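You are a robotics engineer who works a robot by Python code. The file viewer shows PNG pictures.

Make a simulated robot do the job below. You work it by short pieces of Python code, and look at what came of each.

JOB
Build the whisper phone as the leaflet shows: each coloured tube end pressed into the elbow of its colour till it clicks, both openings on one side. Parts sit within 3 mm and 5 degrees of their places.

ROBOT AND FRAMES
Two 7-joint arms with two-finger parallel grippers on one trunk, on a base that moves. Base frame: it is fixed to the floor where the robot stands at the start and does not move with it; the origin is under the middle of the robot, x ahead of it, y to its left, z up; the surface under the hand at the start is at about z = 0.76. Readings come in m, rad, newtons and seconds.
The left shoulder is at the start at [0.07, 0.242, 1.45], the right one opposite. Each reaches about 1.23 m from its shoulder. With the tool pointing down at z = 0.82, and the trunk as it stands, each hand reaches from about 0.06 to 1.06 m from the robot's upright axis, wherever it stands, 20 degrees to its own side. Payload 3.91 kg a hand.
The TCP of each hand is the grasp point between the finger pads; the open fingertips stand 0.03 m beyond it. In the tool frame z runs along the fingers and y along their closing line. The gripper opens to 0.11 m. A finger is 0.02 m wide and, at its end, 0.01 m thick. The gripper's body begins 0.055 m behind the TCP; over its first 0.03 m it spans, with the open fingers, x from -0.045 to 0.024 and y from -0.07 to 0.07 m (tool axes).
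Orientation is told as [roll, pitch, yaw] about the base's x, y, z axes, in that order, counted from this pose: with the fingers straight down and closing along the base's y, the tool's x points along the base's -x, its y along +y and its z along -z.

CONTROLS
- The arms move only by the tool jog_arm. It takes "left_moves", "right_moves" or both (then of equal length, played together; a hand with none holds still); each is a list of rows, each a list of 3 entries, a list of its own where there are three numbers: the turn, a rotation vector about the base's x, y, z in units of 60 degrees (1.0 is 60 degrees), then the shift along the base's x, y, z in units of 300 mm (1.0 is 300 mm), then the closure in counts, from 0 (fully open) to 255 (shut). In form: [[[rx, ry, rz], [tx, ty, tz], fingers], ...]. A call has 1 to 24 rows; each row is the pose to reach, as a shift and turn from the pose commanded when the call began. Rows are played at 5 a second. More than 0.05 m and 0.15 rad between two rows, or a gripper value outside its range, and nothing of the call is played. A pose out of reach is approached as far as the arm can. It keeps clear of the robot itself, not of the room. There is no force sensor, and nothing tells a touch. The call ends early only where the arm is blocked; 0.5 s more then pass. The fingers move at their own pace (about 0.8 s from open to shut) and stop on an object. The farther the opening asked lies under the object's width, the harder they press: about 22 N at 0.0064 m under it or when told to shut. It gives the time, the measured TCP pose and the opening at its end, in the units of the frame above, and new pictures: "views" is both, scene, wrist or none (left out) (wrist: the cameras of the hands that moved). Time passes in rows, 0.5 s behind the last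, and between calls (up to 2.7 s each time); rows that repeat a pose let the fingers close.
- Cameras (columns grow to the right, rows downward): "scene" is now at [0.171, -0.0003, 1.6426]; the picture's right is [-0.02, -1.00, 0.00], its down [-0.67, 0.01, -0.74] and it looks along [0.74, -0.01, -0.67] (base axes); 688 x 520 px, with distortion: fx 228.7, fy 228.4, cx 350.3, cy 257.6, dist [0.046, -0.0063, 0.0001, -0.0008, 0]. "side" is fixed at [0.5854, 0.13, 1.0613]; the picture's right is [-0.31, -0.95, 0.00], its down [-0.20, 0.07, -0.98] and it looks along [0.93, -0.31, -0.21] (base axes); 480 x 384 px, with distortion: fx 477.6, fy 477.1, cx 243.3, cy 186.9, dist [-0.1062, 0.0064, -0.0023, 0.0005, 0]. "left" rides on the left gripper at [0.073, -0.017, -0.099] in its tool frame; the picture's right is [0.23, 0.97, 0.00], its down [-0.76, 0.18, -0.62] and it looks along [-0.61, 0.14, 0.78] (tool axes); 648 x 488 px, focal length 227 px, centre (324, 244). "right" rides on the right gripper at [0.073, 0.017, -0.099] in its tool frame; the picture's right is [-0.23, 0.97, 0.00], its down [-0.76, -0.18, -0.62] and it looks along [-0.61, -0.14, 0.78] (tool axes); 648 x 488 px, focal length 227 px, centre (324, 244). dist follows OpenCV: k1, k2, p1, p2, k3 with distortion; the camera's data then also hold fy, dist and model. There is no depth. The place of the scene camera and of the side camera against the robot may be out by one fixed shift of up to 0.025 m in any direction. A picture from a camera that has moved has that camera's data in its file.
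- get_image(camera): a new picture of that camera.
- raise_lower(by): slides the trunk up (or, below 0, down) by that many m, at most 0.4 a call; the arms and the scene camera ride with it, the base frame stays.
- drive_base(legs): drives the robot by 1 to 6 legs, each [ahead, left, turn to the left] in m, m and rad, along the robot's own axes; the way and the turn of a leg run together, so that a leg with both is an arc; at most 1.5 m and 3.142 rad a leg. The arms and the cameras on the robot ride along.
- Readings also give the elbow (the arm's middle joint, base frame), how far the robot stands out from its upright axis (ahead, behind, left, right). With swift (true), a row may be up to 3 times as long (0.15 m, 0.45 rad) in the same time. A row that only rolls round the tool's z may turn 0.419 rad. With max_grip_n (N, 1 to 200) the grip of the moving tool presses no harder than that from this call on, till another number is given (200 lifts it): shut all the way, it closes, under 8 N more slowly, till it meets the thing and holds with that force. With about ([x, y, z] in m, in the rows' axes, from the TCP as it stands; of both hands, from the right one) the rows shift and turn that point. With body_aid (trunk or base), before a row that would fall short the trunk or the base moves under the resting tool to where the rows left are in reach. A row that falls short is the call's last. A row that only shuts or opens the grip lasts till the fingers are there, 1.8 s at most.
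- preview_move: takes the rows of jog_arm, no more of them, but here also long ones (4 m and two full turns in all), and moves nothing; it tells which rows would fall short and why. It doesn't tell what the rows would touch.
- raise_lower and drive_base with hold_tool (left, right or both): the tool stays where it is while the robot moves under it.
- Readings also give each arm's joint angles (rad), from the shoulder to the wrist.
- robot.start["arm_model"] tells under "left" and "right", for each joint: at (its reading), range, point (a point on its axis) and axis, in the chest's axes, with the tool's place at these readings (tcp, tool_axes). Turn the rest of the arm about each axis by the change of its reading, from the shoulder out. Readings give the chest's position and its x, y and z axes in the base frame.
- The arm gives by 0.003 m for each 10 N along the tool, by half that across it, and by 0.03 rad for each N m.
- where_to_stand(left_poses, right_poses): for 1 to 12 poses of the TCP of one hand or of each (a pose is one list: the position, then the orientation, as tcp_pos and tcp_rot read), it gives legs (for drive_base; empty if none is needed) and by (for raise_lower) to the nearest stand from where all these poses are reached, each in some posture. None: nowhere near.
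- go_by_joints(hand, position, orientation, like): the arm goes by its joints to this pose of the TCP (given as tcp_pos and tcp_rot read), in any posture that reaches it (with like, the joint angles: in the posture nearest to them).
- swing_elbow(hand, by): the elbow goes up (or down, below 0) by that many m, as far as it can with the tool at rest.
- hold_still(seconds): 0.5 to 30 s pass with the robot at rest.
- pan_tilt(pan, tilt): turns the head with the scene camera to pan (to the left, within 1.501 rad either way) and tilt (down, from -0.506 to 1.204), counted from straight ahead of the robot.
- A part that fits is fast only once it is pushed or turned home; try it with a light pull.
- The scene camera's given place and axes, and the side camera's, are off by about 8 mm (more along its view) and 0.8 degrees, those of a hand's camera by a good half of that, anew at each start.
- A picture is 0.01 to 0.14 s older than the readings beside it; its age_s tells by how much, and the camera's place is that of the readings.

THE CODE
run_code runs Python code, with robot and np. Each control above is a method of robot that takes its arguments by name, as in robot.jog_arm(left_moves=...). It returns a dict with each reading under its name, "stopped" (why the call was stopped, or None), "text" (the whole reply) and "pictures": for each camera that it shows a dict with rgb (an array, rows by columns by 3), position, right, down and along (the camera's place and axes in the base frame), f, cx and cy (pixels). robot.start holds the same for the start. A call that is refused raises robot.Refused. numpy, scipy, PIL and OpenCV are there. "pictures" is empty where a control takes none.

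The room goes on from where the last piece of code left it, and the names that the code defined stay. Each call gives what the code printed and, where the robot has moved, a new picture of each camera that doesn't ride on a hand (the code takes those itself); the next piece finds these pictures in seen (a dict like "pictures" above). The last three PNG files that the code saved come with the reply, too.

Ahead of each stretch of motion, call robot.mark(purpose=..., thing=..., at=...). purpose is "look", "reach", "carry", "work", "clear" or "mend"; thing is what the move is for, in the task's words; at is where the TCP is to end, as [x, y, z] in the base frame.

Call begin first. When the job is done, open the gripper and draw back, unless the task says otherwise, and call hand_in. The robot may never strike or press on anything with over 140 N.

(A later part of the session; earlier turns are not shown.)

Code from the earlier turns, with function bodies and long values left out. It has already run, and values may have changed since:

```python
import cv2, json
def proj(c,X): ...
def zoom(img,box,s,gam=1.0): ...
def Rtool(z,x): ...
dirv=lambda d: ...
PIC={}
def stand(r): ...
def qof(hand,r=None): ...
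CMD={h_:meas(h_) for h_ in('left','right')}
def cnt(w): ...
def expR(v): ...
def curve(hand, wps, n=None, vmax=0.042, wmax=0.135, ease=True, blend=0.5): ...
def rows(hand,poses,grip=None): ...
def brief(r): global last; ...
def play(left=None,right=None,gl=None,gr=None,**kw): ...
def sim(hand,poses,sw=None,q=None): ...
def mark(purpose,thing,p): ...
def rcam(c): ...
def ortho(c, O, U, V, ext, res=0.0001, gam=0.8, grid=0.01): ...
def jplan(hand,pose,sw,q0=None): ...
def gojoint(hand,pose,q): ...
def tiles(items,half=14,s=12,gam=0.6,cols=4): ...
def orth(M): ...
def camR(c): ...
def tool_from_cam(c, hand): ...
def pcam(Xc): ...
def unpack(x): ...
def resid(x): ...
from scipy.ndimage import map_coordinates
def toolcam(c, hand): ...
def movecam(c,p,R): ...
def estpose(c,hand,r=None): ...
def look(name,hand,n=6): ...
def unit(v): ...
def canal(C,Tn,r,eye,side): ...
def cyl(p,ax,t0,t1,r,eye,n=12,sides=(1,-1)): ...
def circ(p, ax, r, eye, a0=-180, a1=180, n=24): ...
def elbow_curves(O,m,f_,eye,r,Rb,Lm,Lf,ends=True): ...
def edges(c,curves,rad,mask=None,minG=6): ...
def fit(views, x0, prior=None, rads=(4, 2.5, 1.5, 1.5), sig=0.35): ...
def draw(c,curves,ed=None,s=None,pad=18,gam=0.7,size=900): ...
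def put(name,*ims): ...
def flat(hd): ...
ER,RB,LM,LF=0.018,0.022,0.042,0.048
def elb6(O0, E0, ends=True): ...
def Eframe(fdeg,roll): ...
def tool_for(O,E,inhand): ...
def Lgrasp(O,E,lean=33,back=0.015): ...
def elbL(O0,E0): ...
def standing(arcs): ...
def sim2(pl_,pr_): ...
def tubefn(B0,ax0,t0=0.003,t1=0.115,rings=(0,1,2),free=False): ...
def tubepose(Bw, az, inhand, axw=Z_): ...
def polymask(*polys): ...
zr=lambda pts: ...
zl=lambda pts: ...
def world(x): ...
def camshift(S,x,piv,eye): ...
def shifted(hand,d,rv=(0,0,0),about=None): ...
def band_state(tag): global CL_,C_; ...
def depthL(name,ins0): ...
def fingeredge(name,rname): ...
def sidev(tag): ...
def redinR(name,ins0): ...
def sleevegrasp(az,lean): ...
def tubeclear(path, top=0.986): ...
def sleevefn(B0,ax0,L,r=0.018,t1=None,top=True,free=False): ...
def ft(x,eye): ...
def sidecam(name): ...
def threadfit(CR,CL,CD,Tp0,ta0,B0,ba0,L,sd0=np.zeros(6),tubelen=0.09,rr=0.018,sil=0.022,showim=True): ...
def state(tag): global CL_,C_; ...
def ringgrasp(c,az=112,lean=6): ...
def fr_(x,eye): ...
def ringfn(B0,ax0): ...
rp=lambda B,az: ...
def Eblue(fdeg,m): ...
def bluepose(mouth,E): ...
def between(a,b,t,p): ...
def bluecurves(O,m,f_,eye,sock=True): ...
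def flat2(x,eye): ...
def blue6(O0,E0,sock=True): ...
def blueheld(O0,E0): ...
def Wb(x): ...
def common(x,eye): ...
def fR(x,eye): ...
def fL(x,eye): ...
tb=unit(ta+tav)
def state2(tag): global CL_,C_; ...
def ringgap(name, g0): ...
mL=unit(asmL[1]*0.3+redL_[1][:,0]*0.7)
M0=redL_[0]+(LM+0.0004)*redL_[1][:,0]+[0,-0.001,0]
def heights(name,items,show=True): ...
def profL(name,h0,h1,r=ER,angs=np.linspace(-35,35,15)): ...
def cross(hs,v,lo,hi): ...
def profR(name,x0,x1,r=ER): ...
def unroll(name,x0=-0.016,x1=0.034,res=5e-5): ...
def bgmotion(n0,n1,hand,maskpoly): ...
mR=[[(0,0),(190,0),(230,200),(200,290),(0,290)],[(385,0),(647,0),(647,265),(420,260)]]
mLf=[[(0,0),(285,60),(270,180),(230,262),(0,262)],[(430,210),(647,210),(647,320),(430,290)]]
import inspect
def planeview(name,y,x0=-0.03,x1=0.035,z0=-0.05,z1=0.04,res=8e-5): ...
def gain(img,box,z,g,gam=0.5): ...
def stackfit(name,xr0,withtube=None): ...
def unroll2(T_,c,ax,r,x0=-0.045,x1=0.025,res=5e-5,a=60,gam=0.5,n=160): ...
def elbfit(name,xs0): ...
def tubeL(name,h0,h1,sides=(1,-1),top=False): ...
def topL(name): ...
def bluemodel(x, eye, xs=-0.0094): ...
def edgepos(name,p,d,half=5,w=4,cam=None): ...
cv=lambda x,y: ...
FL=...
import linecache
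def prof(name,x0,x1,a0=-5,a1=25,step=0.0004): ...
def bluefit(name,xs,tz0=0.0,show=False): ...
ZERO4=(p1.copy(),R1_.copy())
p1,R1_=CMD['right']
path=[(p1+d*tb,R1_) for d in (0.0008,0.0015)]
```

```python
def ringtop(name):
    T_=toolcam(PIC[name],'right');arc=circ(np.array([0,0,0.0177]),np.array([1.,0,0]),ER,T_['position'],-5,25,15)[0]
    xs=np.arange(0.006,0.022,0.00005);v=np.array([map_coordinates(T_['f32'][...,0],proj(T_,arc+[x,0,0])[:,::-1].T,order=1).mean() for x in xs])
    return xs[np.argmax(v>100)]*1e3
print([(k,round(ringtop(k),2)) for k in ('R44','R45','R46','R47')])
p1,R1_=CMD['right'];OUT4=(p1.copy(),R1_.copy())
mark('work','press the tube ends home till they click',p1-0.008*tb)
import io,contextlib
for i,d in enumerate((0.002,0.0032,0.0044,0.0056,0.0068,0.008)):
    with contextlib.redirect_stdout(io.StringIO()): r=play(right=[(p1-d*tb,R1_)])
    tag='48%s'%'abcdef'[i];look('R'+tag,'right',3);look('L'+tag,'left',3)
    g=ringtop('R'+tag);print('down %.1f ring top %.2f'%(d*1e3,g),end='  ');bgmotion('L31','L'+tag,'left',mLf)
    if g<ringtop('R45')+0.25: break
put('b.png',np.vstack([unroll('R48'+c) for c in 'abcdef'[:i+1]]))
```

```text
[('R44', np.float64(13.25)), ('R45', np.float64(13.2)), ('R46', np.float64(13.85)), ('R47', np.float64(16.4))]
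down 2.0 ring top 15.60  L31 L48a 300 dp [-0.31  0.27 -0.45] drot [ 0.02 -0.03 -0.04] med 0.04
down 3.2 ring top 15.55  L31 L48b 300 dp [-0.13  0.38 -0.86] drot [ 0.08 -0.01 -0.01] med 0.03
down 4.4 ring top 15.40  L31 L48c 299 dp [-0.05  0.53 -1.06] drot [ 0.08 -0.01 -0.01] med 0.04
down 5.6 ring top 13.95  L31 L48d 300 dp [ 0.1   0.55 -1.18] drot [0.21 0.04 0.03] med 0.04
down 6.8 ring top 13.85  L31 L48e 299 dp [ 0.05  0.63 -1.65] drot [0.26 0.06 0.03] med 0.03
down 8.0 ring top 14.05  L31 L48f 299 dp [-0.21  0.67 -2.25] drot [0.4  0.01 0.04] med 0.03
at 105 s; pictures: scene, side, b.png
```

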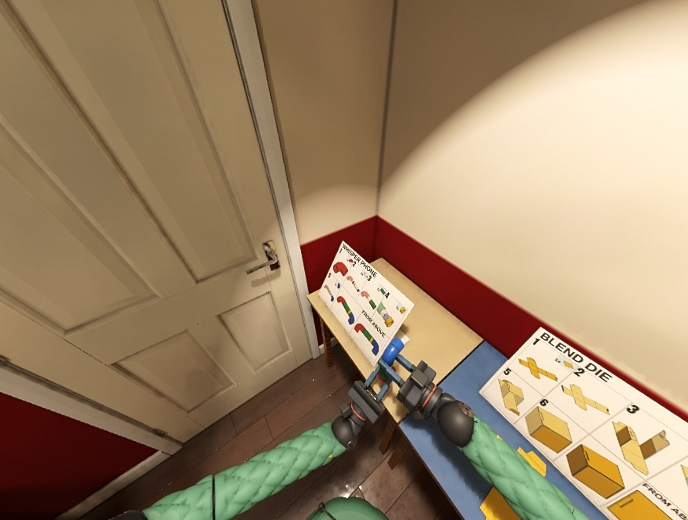

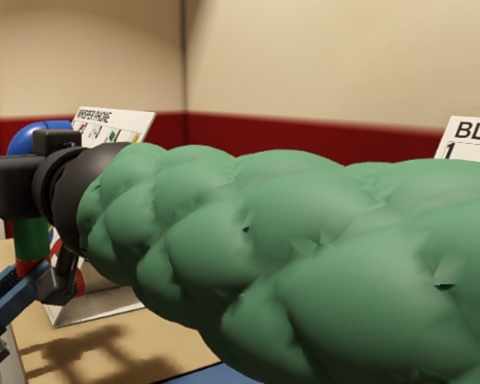

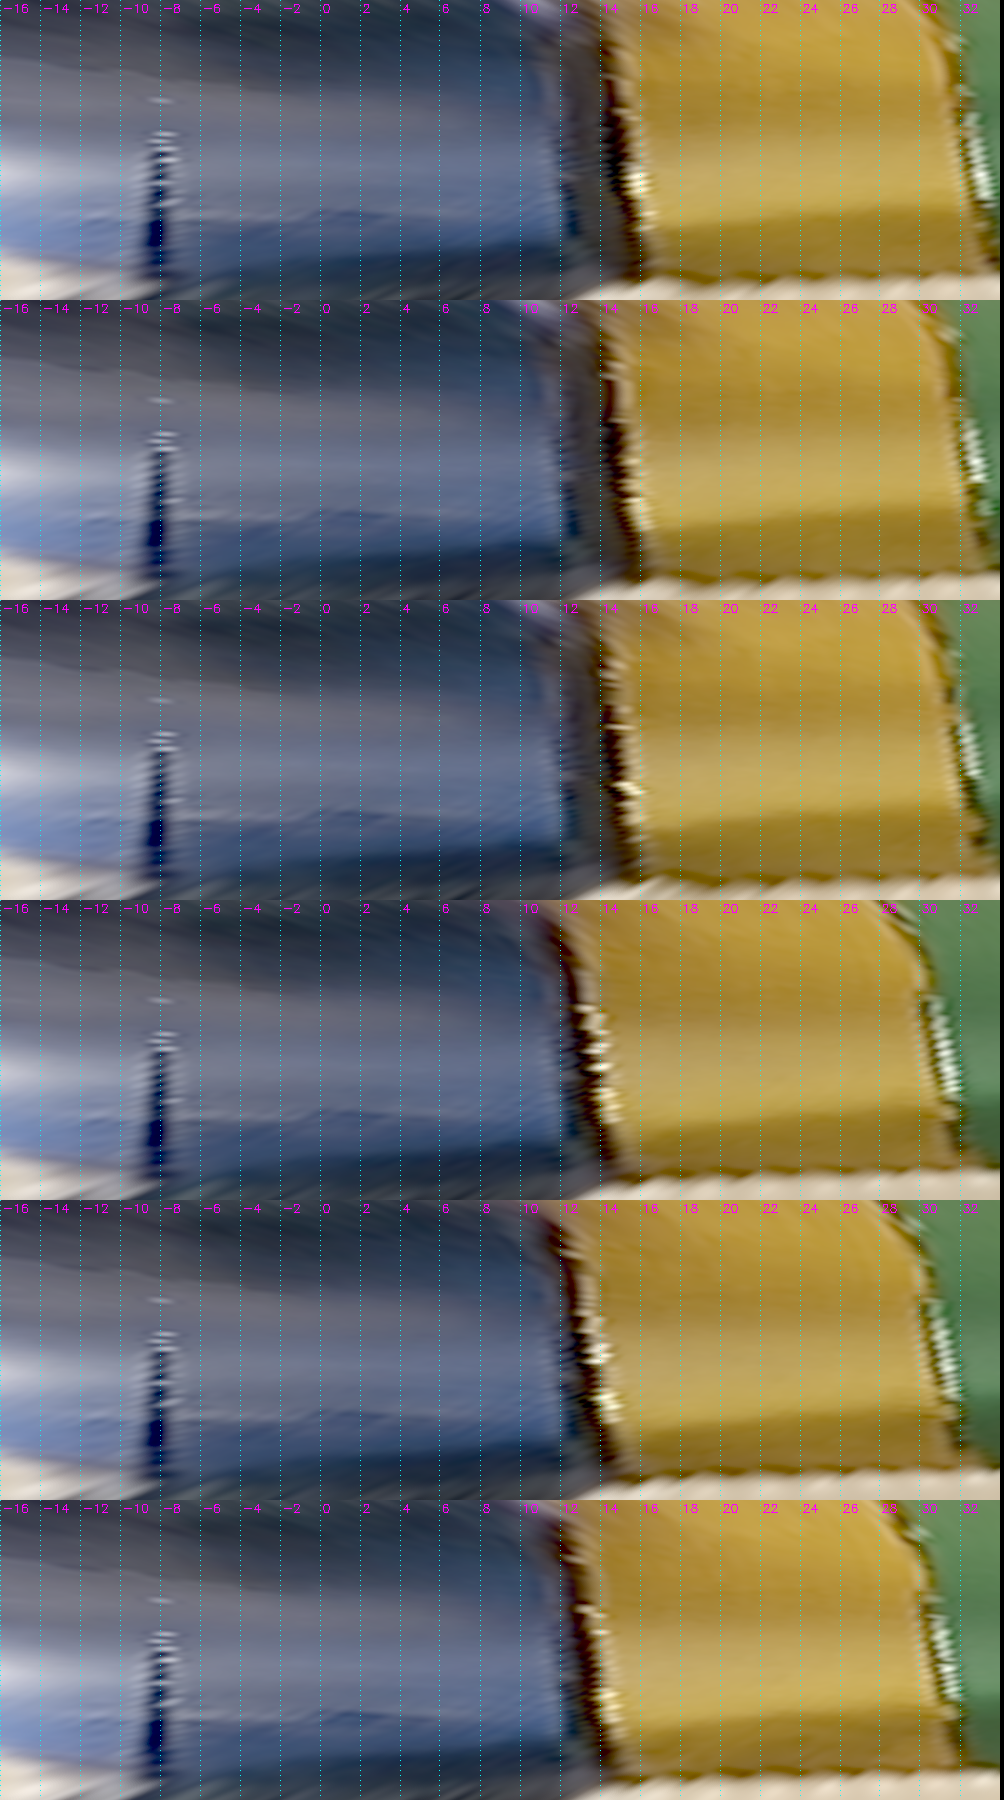

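```python
state2('49')
FL['blue R']=(cv(950,110),(1,0.17),3,2)
print('     ',*['%10s'%k for k in FL])
for k in ('L33','L36','L40','L41','L44','L45','L46','L47','L48a','L48c','L48d','L48e','L49'): print('%5s'%k,*['%10.2f'%edgepos(k,p,d,h,w) for p,d,h,w in FL.values()])
for nm,xr in (('R44',0.0305),('R45',0.0305),('R46',0.031),('R47',0.0335),('R48c',0.0325),('R48d',0.031),('R49',0.031)):
    print(nm,round(ringtop(nm),2),end=' ');x,T_=stackfit(nm,xr)
put('a.png',*[zoom(PIC[k]['f32'],(325,10,405,70),6,0.5) for k in ('L44','L45','L46','L49')])
put('b.png',np.vstack([unroll('R44'),unroll('R46'),unroll('R49')]))
```

```text
red bottom  red mouth       seam sleeve top   ring top   sleeve L   sleeve R     ring L     blue L     blue R
  L33       0.44      -0.02      -1.43      -2.03       0.27      -0.89      -1.43      -0.81      -0.76      -0.60
  L36       0.44      -0.01      -1.44      -2.12       0.11      -0.59      -1.02      -0.44      -0.65      -2.35
  L40       0.44       0.51      -1.44      -2.24      -1.23      -0.42      -0.73      -0.21      -0.63       1.13
  L41       0.44       0.17      -1.40      -2.28      -1.25      -0.42      -0.72      -0.21      -0.19       1.36
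  L44       0.44       0.02      -1.41      -1.49       0.48      -0.23      -0.83       0.05      -0.61       1.04
  L45       0.45       0.01      -1.40      -1.48       0.50      -0.23      -0.84       0.05      -1.15       0.19
  L46       0.44       0.02      -1.36      -1.38       0.40      -0.23      -0.76      -0.34      -1.58       0.19
  L47       0.45       0.01      -1.38      -1.39       0.38      -0.23      -0.76      -0.34      -1.36       0.53
 L48a       0.45       0.01      -1.37      -1.40       0.42      -0.23      -0.73      -0.34       0.24       1.98
 L48c       0.45       0.02      -1.38      -1.39       0.41      -0.23      -0.77      -0.34       0.04       1.58
 L48d       0.45       0.03      -1.40      -1.70       0.28      -0.25      -0.76      -0.34      -0.59       1.20
 L48e       0.45       0.03      -1.40      -1.73       0.28      -0.25      -0.77      -0.36      -0.63       1.19
  L49       0.45       0.02      -1.40      -1.66       0.29      -0.24      -0.77      -0.34      -0.31       1.38
R44 13.25 fit n 61 rms px 0.24 x(mm) [ 30.77  -0.76  -1.67 -29.46 -13.62] sd [0.09 0.07 0.24 2.04 6.79]
R45 13.2 fit n 61 rms px 0.22 x(mm) [ 30.91  -0.35  -1.87 -34.76 -10.16] sd [0.09 0.07 0.24 2.   6.52]
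R46 13.85 fit n 60 rms px 0.28 x(mm) [ 31.39  -0.79  -1.78 -35.38  -7.74] sd [0.1  0.07 0.24 2.03 6.87]
R47 16.4 fit n 61 rms px 0.24 x(mm) [ 33.73  -0.96  -1.53 -34.08  -7.69] sd [0.09 0.07 0.24 1.98 6.67]
R48c 15.4 fit n 60 rms px 0.29 x(mm) [ 32.12  -0.77  -1.02 -35.4   -6.87] sd [0.1  0.07 0.25 2.11 7.07]
R48d 13.95 fit n 51 rms px 0.37 x(mm) [ 34.18   0.75  -7.34 -29.89  -6.16] sd [0.11 0.11 0.29 3.44 7.8 ]
R49 14.1 fit n 49 rms px 0.47 x(mm) [ 31.57  -1.07  -2.22 -15.13  -4.23] sd [0.19 0.09 0.31 4.78 8.99]
at 105 s; pictures: o.png, a.png, b.png
```

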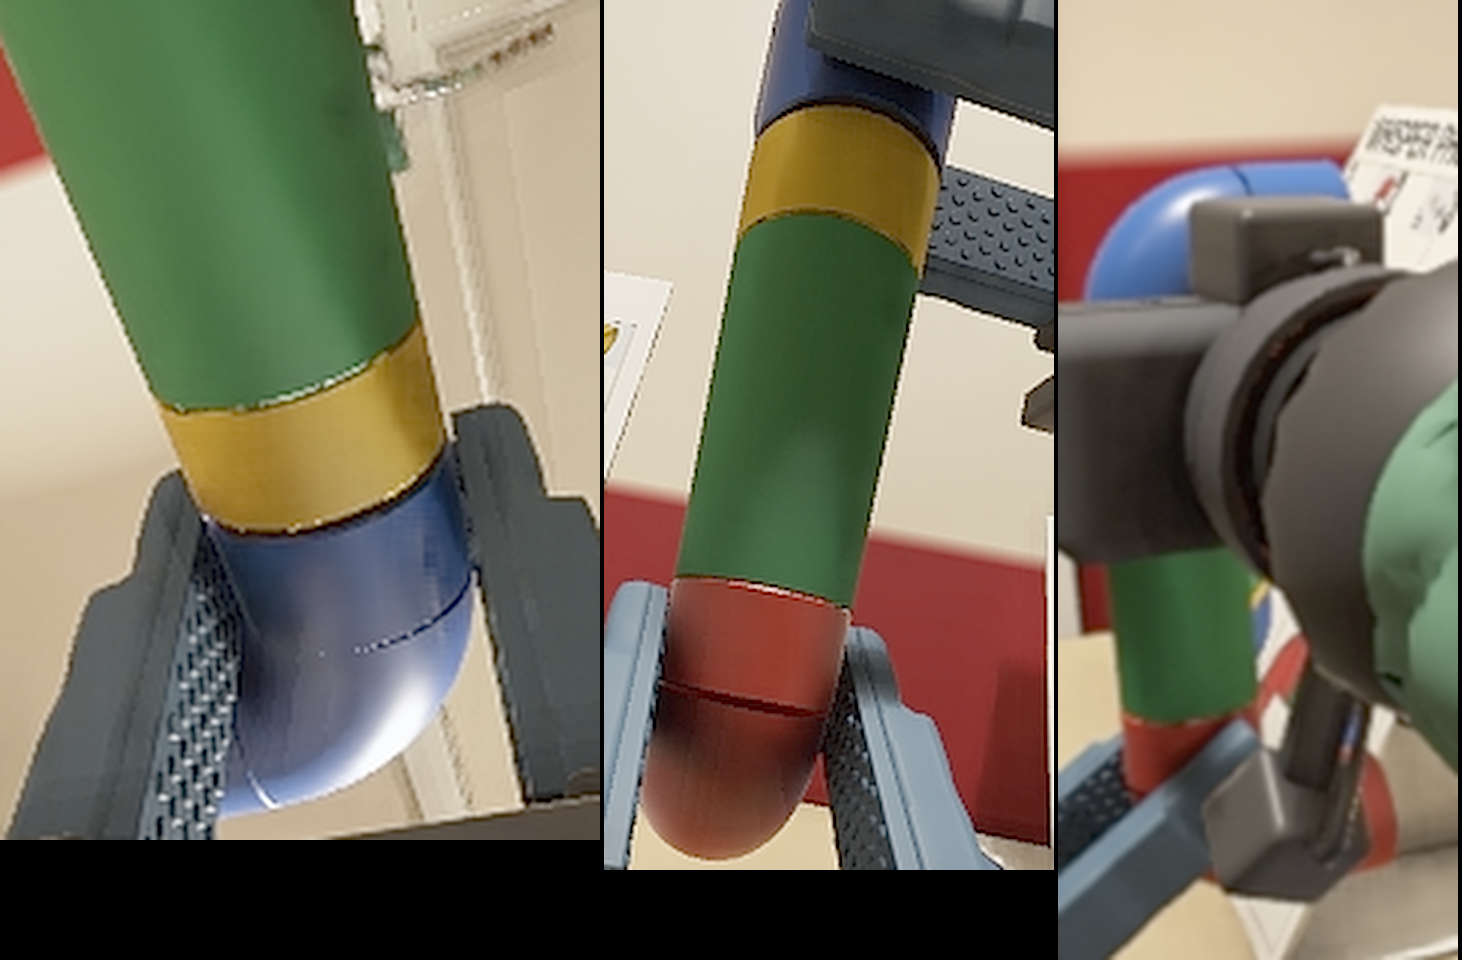

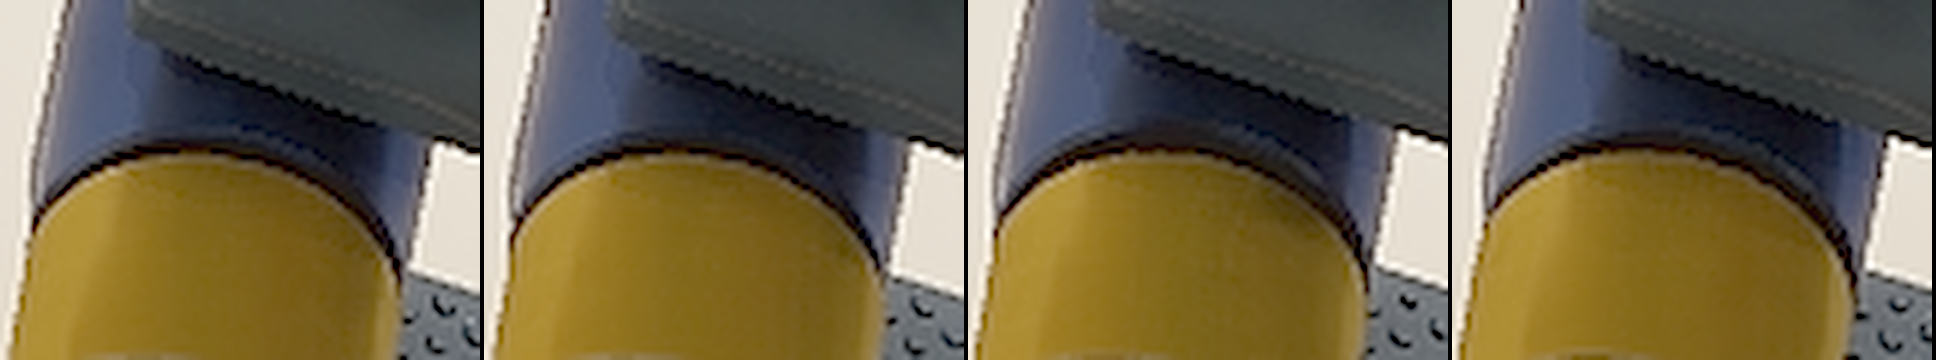

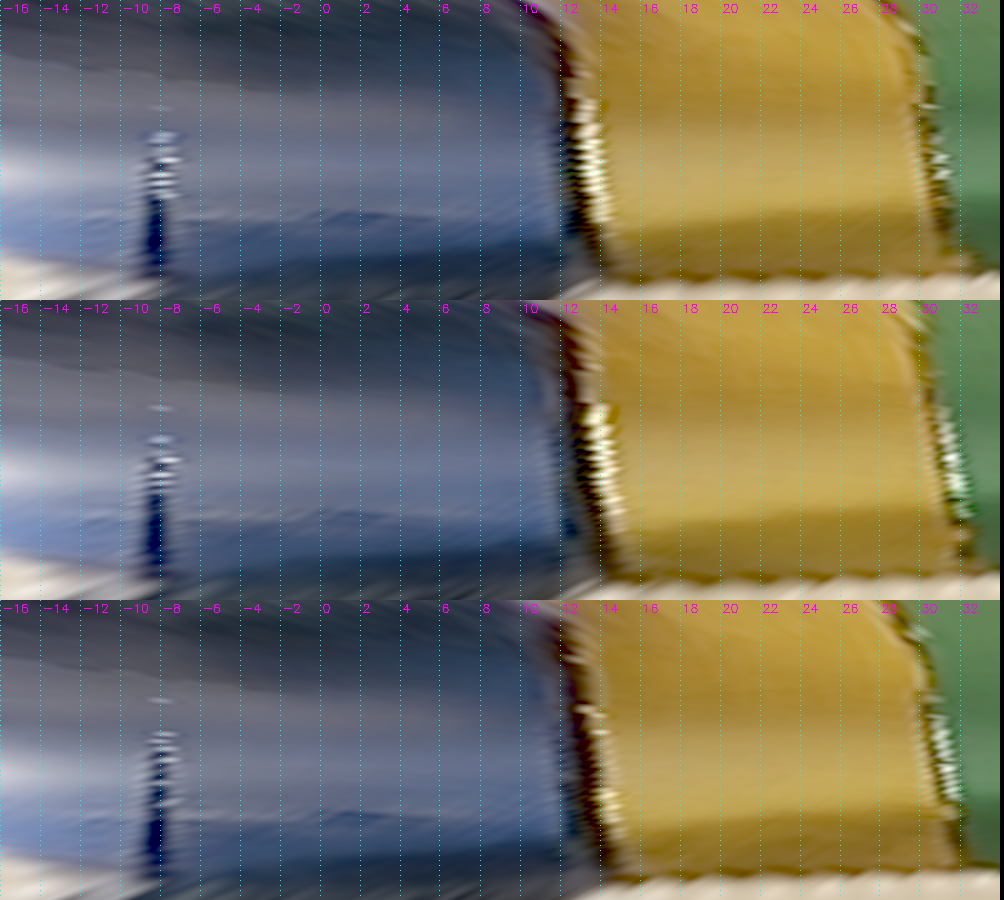

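```python
pz,Rz=ZERO4
path=[(pz+d*tb,Rz) for d in (-0.0017,0.0,0.001,0.0016)]
mark('work','light pull on the blue elbow',path[-1][0])
r=play(right=path)
state2('50')
bgmotion('L31','L50','left',mLf)
print(ringtop('R50'),*['%8.2f'%edgepos('L50',p,d,h,w) for p,d,h,w in FL.values()])
put('a.png',*[zoom(PIC[k]['f32'],(325,10,405,70),6,0.5) for k in ('L45','L46','L49','L50')])
put('b.png',np.vstack([unroll('R45'),unroll('R46'),unroll('R50')]))
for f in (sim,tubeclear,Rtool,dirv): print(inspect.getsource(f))
```

```text
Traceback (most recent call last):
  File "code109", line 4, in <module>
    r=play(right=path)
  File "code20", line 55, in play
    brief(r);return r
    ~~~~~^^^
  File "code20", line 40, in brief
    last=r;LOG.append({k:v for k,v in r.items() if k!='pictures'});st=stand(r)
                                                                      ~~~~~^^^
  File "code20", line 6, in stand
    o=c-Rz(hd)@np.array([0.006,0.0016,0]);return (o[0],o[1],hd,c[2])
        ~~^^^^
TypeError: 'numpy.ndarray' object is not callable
at 107 s; pictures: scene, side
```

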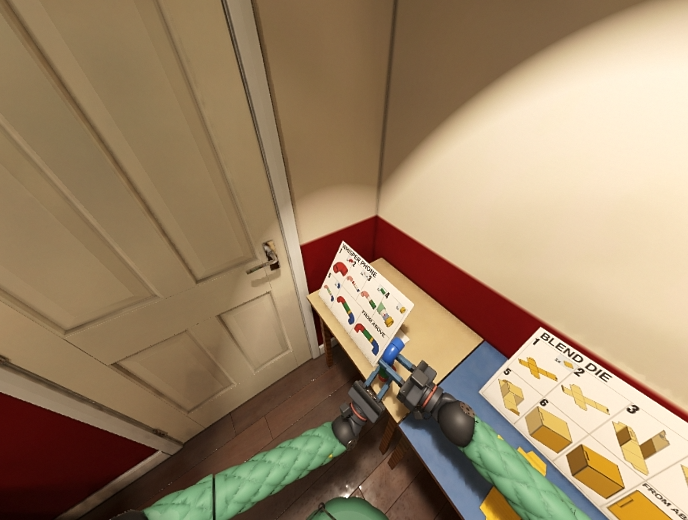

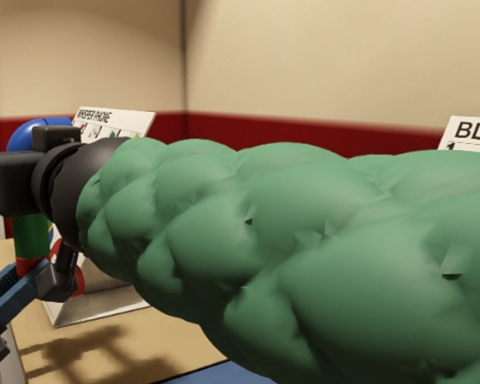

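```python
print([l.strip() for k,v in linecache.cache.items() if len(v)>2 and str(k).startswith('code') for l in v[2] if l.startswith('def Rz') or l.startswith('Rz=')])
def Rz(a): return np.array([[np.cos(a),-np.sin(a),0],[np.sin(a),np.cos(a),0],[0,0,1.]])
brief(last);print(CMD['right'][0]-ZERO4[0])
state2('50')
bgmotion('L31','L50','left',mLf)
print(ringtop('R50'),*['%8.2f'%edgepos('L50',p,d,h,w) for p,d,h,w in FL.values()])
put('a.png',*[zoom(PIC[k]['f32'],(325,10,405,70),6,0.5) for k in ('L45','L46','L49','L50')])
put('b.png',np.vstack([unroll('R45'),unroll('R46'),unroll('R50')]))
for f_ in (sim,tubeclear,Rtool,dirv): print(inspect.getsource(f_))
```

```text
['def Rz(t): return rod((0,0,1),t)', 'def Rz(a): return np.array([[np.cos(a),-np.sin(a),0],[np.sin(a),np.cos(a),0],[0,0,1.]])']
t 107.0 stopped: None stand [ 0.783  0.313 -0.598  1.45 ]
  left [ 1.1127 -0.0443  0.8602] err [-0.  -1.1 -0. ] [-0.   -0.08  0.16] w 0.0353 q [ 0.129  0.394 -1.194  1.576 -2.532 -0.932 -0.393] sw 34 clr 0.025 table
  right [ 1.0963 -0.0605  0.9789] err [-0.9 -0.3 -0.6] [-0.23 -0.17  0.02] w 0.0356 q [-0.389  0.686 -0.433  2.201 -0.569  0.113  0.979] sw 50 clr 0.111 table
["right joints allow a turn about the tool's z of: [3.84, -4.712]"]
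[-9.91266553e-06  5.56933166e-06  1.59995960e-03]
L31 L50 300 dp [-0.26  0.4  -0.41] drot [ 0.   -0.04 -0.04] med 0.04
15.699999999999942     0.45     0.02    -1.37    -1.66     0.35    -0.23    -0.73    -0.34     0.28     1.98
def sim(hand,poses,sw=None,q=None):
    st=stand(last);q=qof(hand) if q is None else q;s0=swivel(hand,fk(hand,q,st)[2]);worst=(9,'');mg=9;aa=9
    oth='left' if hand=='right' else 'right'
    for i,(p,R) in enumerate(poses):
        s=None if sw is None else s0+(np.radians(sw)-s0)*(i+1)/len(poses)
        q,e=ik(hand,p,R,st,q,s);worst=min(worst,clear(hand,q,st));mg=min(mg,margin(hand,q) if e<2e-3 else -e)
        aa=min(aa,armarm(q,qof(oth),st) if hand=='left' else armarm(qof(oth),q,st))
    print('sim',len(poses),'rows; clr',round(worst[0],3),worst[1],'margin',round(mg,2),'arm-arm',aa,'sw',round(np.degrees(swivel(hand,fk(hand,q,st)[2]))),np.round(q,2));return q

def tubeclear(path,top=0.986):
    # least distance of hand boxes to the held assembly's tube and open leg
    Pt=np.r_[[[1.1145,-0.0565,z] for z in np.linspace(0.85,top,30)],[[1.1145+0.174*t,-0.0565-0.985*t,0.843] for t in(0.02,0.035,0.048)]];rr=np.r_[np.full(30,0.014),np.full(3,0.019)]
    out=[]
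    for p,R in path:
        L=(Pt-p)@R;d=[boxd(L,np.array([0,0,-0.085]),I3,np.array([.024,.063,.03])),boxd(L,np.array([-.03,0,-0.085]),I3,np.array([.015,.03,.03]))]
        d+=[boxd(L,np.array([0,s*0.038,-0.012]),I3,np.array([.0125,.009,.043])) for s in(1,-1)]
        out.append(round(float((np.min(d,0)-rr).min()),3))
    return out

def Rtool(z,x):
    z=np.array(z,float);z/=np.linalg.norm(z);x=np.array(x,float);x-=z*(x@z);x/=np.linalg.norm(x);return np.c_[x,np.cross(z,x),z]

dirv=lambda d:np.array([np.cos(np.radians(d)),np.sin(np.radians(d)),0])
at 107 s; pictures: o.png, a.png, b.png
```

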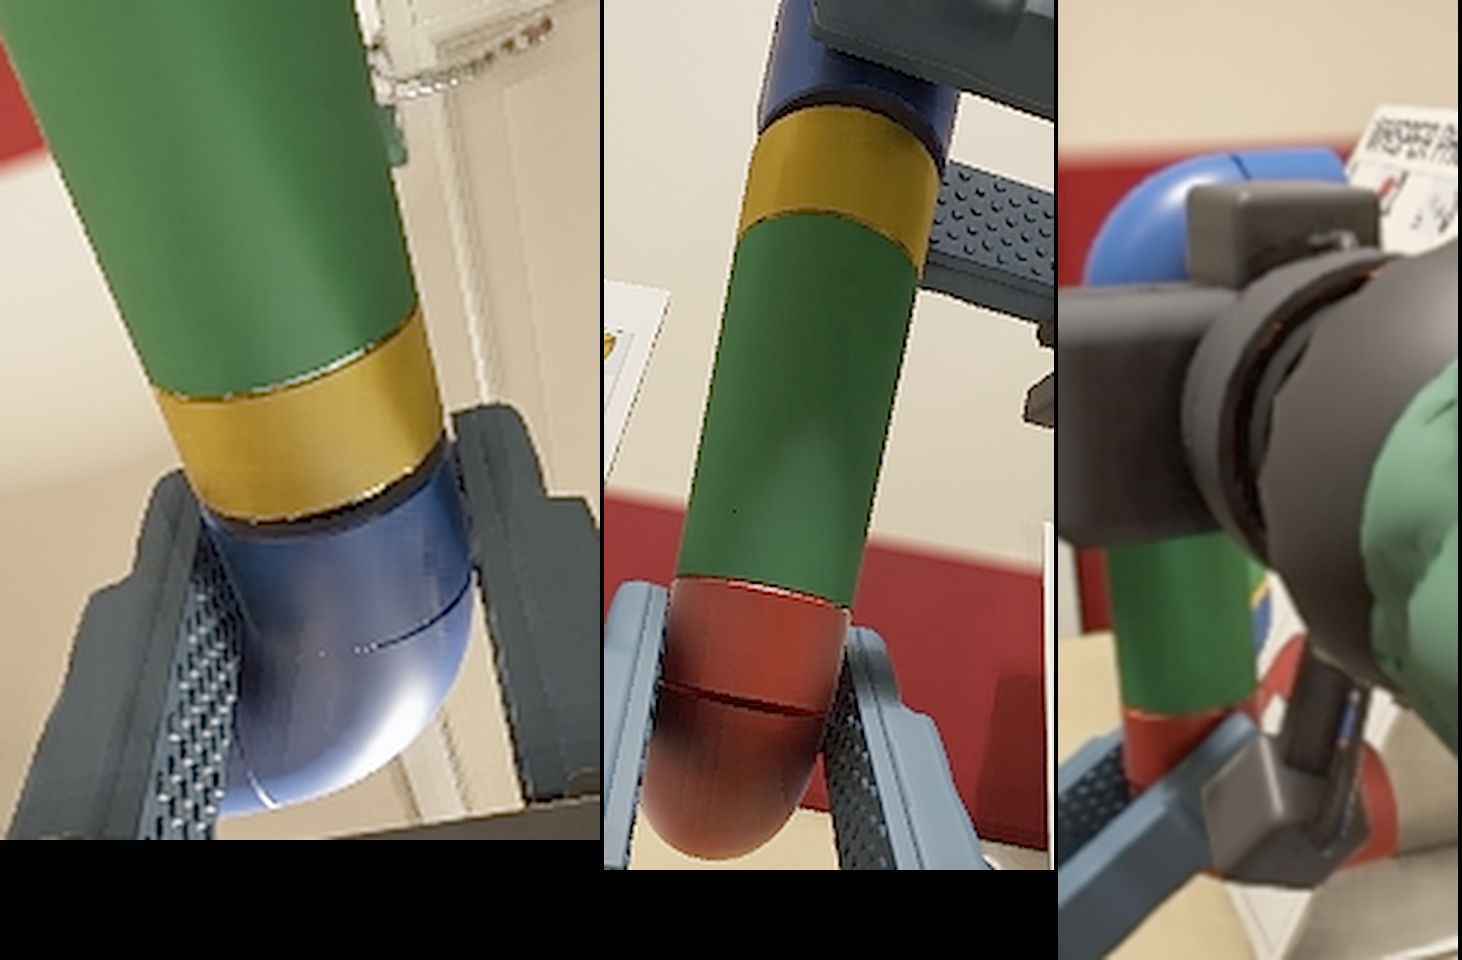

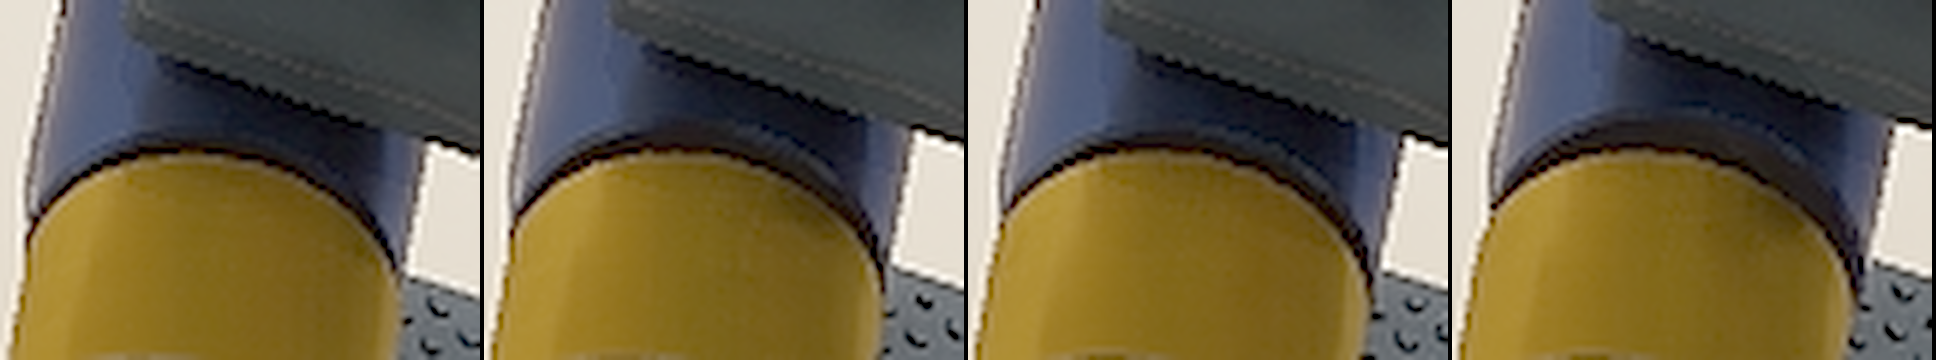

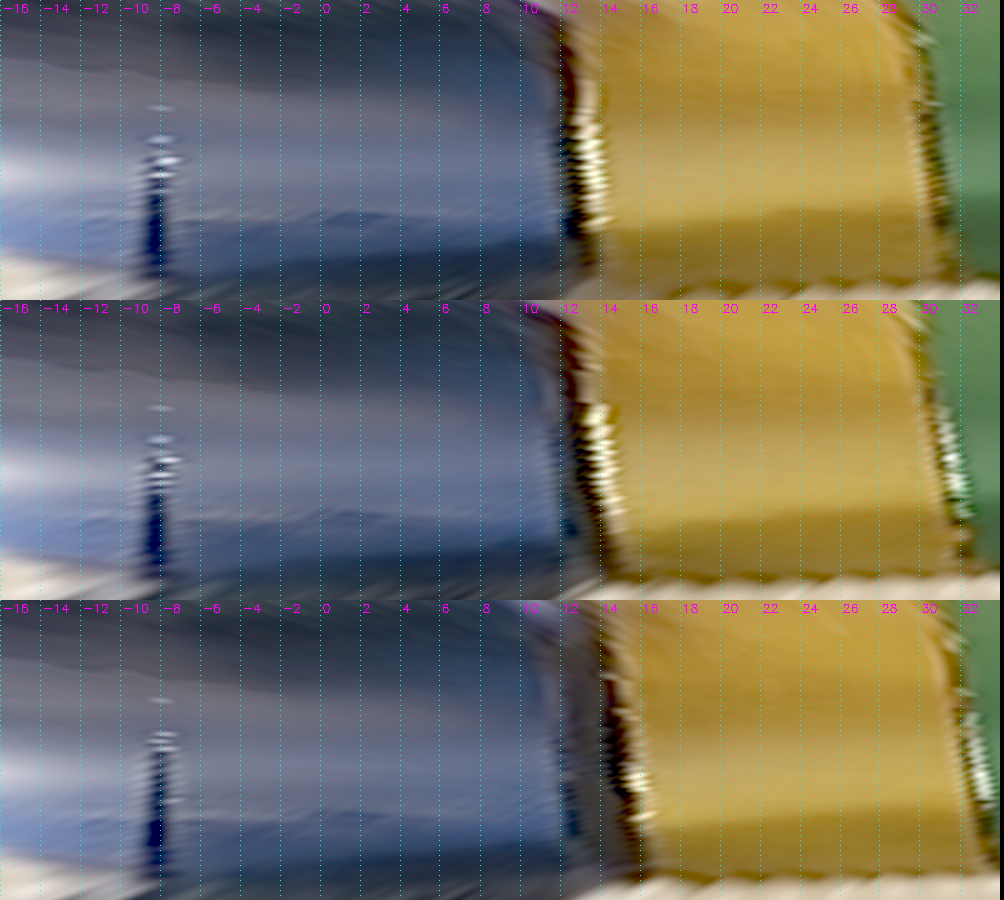

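```python
for nm,a,b in (('R38',0.010,0.0145),('R43',0.012,0.0162),('R47',0.011,0.0168),('R50',0.011,0.016)):
    print(nm);prof(nm,a,b,step=0.0006)
def strip(name,h0=-0.012,h1=0.066,res=1e-4,w=0.022):
    T_=toolcam(PIC[name],'left');hs=np.arange(h1,h0,-res);ys=np.arange(-w,w,res/2)
    X=M0+hs[:,None,None]*mL+ys[None,:,None]*np.array([0,1.,0]);uv=proj(T_,X.reshape(-1,3)).reshape(len(hs),len(ys),2).astype(np.float32)
    im=(255*np.clip(cv2.remap(T_['f32'],uv[...,0],uv[...,1],cv2.INTER_CUBIC)/255,0,1)**0.55).astype(np.uint8).copy()
    for y in (-0.0182,-0.0136,0.0136,0.0182): im[::6,int((y+w)/(res/2))]=(0,255,255)
    return im
put('d.png',strip('L17'),strip('L18'))
put('e.png',strip('L14'),strip('L28'))
put('f.png',*[zoom(PIC[k]['f32'],(0,140,90,310),5,0.6) for k in ('D14','D16','D17','D18')])
```

```text
R38
10.0: [39 47 71]  10.6: [24 29 48]  11.2: [15 17 28]  11.8: [12 11 15]  12.4: [13 11 10]  13.0: [12  8  5]  13.6: [17 10  2]  14.2: [92 72 38]  
R43
12.0: [33 42 66]  12.6: [26 33 52]  13.2: [11 16 28]  13.8: [ 5  7 13]  14.4: [6 6 7]  15.0: [5 3 1]  15.6: [44 37 17]  
R47
11.0: [39 48 73]  11.6: [28 34 54]  12.2: [13 17 27]  12.8: [14 14 18]  13.4: [16 16 17]  14.0: [15 15 16]  14.6: [5 5 6]  15.2: [5 3 1]  15.8: [19 12  4]  16.4: [106  90  57]  
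R50
11.0: [37 47 73]  11.6: [32 39 60]  12.2: [17 19 32]  12.8: [13 13 19]  13.4: [14 13 14]  14.0: [13 11 11]  14.6: [7 4 3]  15.2: [29 19  8]  15.8: [121  99  59]
at 107 s; pictures: d.png, e.png, f.png
```

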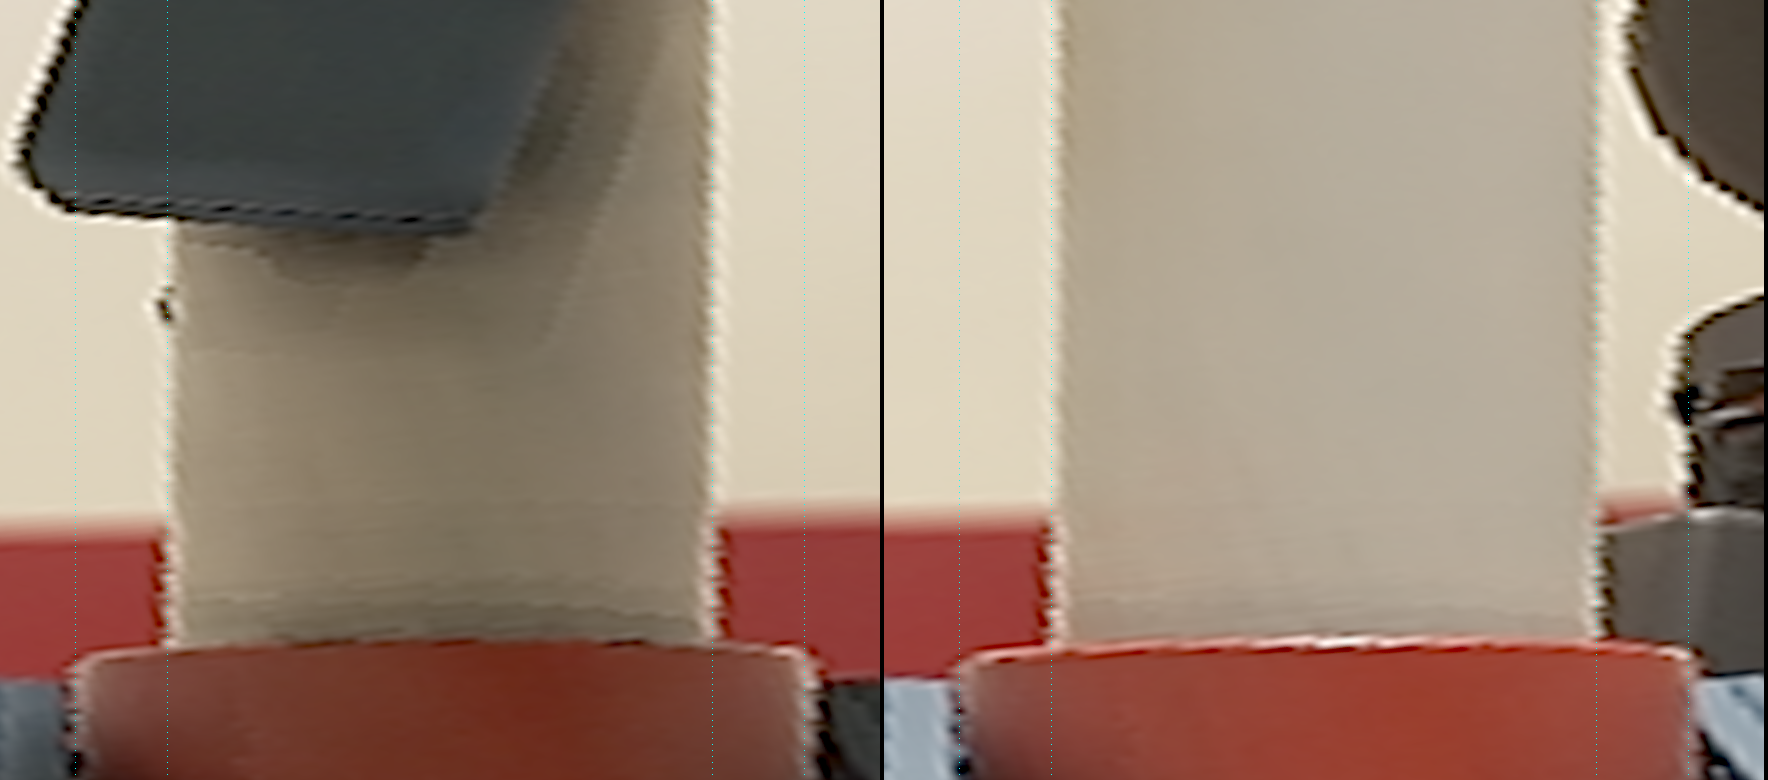

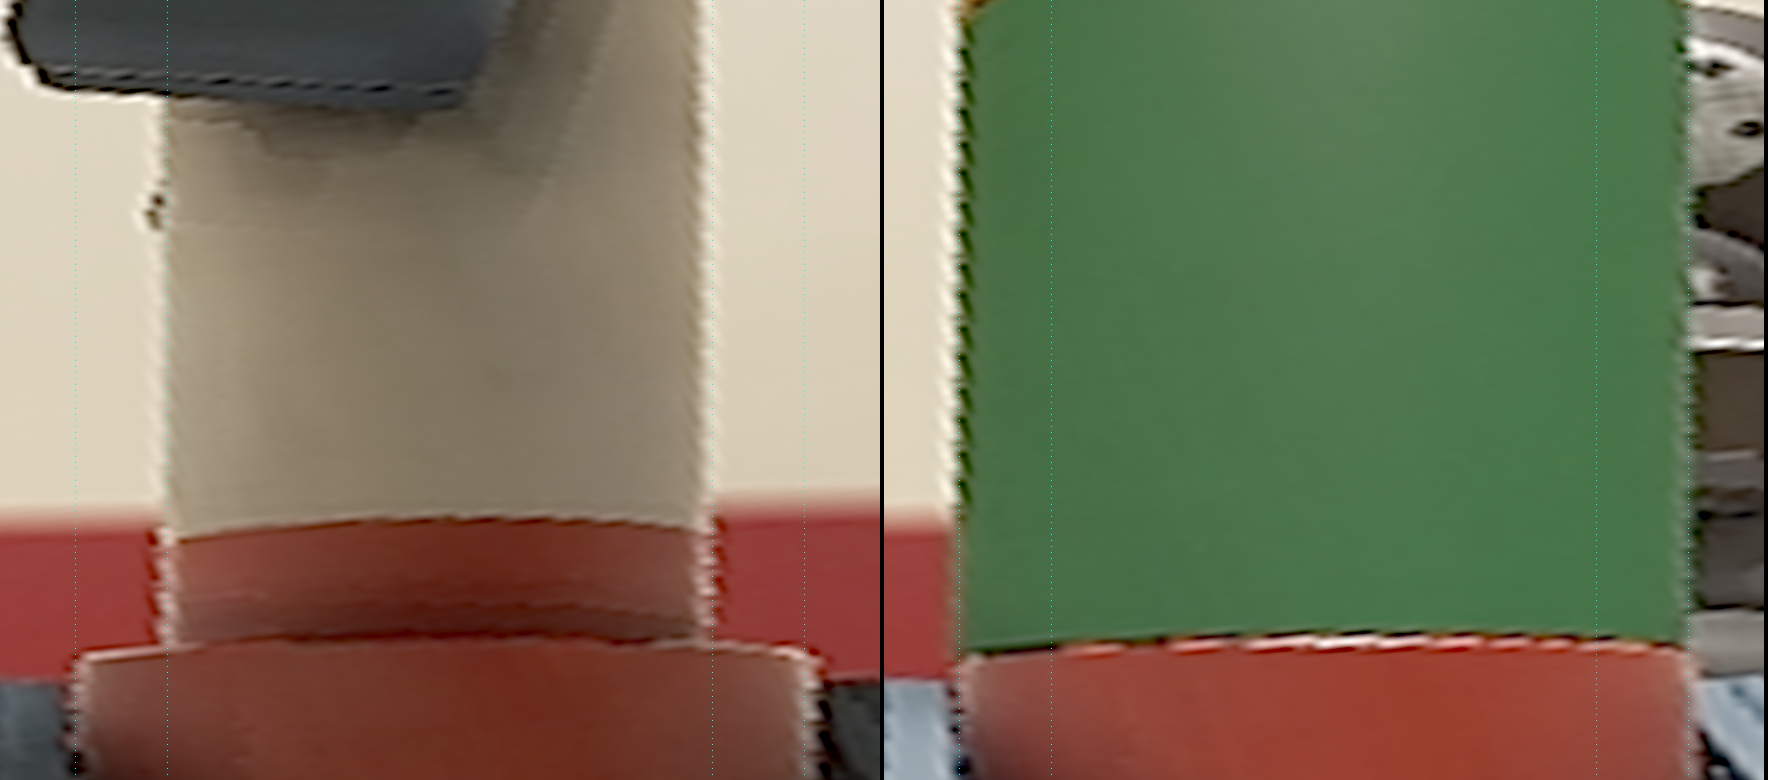

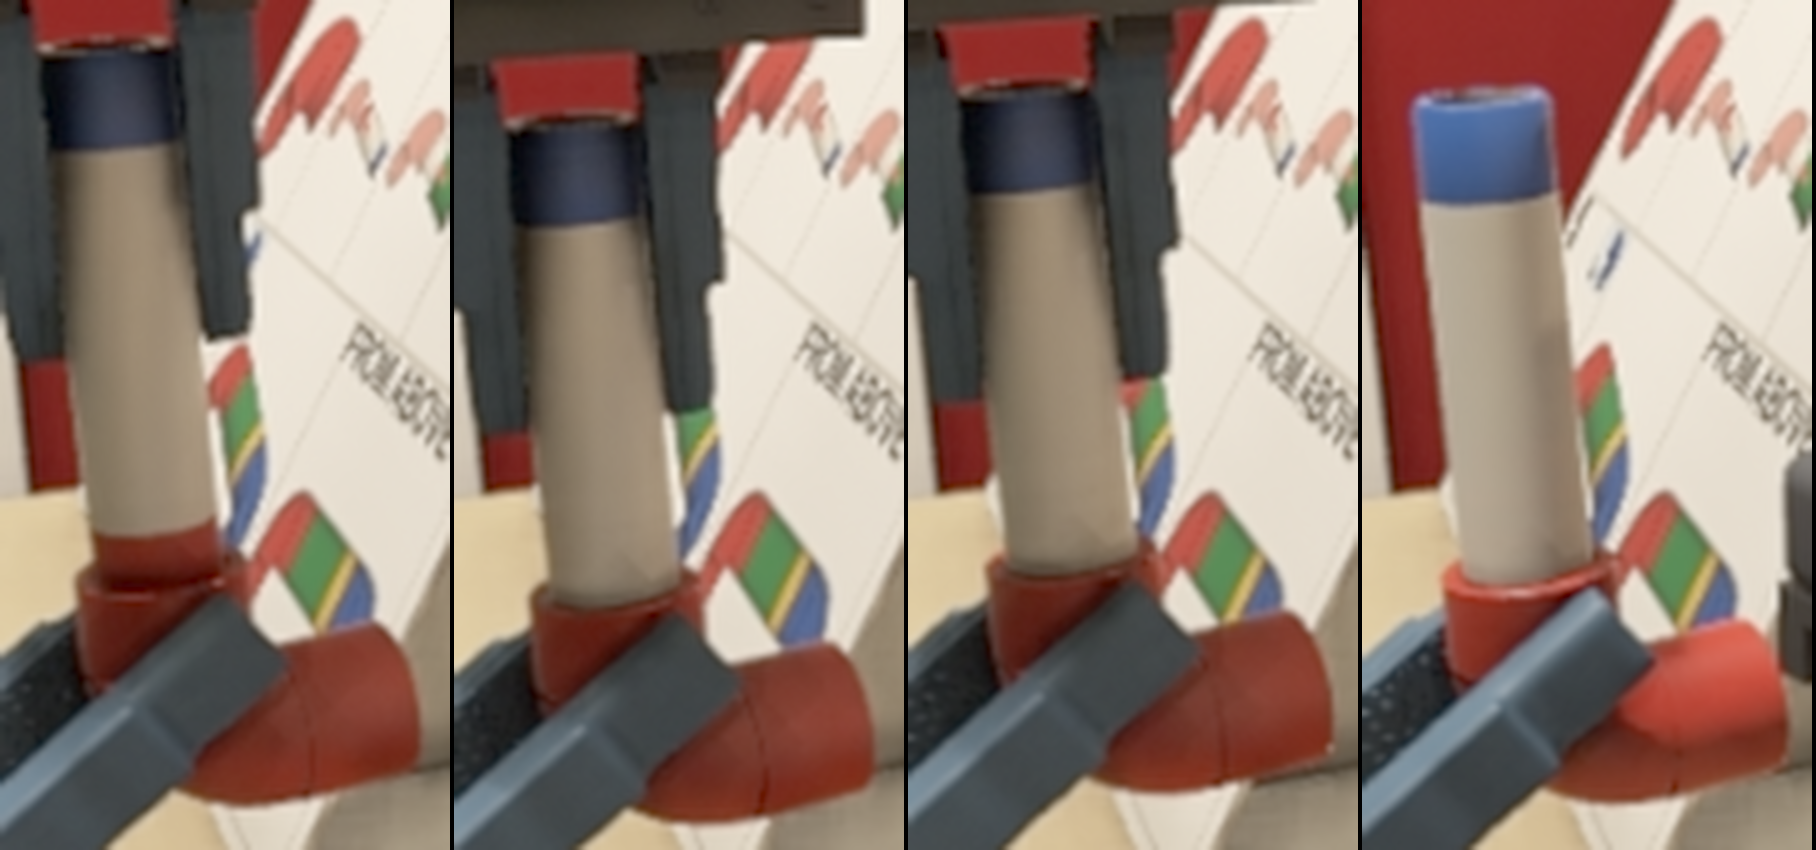

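```python
def lineL(name,y0=2,y1=36):
    ys=np.arange(y0,y1+1,2.);v=[]
    for y in ys:
        x0=334.3-0.17*(y-16.7);v.append(edgepos(name,(x0,y),(1,0.17),3,1))
    A=np.c_[np.ones(len(ys)),ys-18];s=np.linalg.lstsq(A,np.array(v),rcond=None)[0];return s
def sideblue(name):
    im=PIC[name]['f32'];b=im[...,2]-im[...,0]
    return b
rowsO=[]
for t in ('33','34','36','37','38','39','40','41','42','43','44','45','46','47','48a','48b','48c','48d','48e','48f','50'):
    s=lineL('L'+t);rr=edgepos('L'+t,cv(947,128),(1,0.19),3,3)
    print('%4s  L %6.2f  slope(mrad) %6.1f   R %6.2f  width %6.2f  centre %6.2f'%(t,s[0],s[1]*1e3,rr,rr-s[0],(rr+s[0])/2))
```

```text
33  L  -0.76  slope(mrad)  -33.3   R   0.64  width   1.40  centre  -0.06
  34  L  -0.94  slope(mrad)  -25.4   R   0.47  width   1.41  centre  -0.23
  36  L  -0.68  slope(mrad)  -31.9   R   0.50  width   1.19  centre  -0.09
  37  L  -2.26  slope(mrad)   10.1   R  -1.57  width   0.69  centre  -1.92
  38  L  -0.37  slope(mrad)  -30.5   R   0.77  width   1.14  centre   0.20
  39  L  -0.77  slope(mrad)  -17.8   R   0.79  width   1.56  centre   0.01
  40  L  -0.63  slope(mrad)  -26.4   R   0.89  width   1.52  centre   0.13
  41  L  -0.23  slope(mrad)  -30.6   R   0.94  width   1.17  centre   0.36
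  42  L  -0.73  slope(mrad)  -18.4   R   0.54  width   1.27  centre  -0.09
  43  L  -0.49  slope(mrad)  -22.5   R   0.41  width   0.90  centre  -0.04
  44  L  -0.61  slope(mrad)  -39.3   R   0.77  width   1.38  centre   0.08
  45  L  -1.20  slope(mrad)  -34.7   R  -0.01  width   1.19  centre  -0.61
  46  L  -1.57  slope(mrad)  -28.5   R  -0.01  width   1.56  centre  -0.79
  47  L  -1.37  slope(mrad)  -26.3   R   0.40  width   1.77  centre  -0.49
 48a  L   0.24  slope(mrad)  -38.4   R   1.71  width   1.47  centre   0.97
 48b  L   0.21  slope(mrad)  -40.4   R   1.64  width   1.43  centre   0.92
 48c  L   0.02  slope(mrad)  -38.6   R   1.43  width   1.42  centre   0.72
 48d  L  -0.56  slope(mrad)  -34.8   R   0.98  width   1.54  centre   0.21
 48e  L  -0.65  slope(mrad)  -35.3   R   0.94  width   1.59  centre   0.14
 48f  L  -0.33  slope(mrad)  -38.4   R   1.17  width   1.51  centre   0.42
  50  L   0.25  slope(mrad)  -38.6   R   1.74  width   1.49  centre   1.00
at 107 s; pictures: none, as the robot has not moved
```

```python
p1,R1_=CMD['right']
path=[(p1+d*tb,R1_) for d in (0.003,0.008,0.0125,0.0145)]
mark('mend','draw the tube back to press it in afresh',path[-1][0])
r=play(right=path)
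state2('51')
bgmotion('L31','L51','left',mLf)
put('a.png',gain(PIC['R51']['f32'],(275,170,370,245),10,2.5),gain(PIC['R32']['f32'],(275,170,370,245),10,2.5))
put('b.png',gain(PIC['L51']['f32'],(325,0,405,55),11,3),gain(PIC['L32']['f32'],(325,0,405,55),11,3))
```

```text
t 108.0 stopped: None stand [ 0.783  0.313 -0.598  1.45 ]
  left [ 1.113  -0.0449  0.8605] err [ 0.3 -1.7  0.3] [-0.   -0.08  0.16] w 0.0353 q [ 0.129  0.394 -1.194  1.576 -2.532 -0.932 -0.393] sw 34 clr 0.025 table
  right [ 1.0975 -0.0605  0.9941] err [ 0.4 -0.2  0.1] [ 0.01 -0.    0.14] w 0.0356 q [-0.379  0.71  -0.44   2.229 -0.557  0.084  0.991] sw 51 clr 0.125 table
["right joints allow a turn about the tool's z of: [3.84, -4.712]"]
L31 L51 300 dp [-0.16 -0.12 -0.01] drot [-0.01 -0.04 -0.01] med 0.04
at 108 s; pictures: scene, side, o.png, a.png, b.png
```

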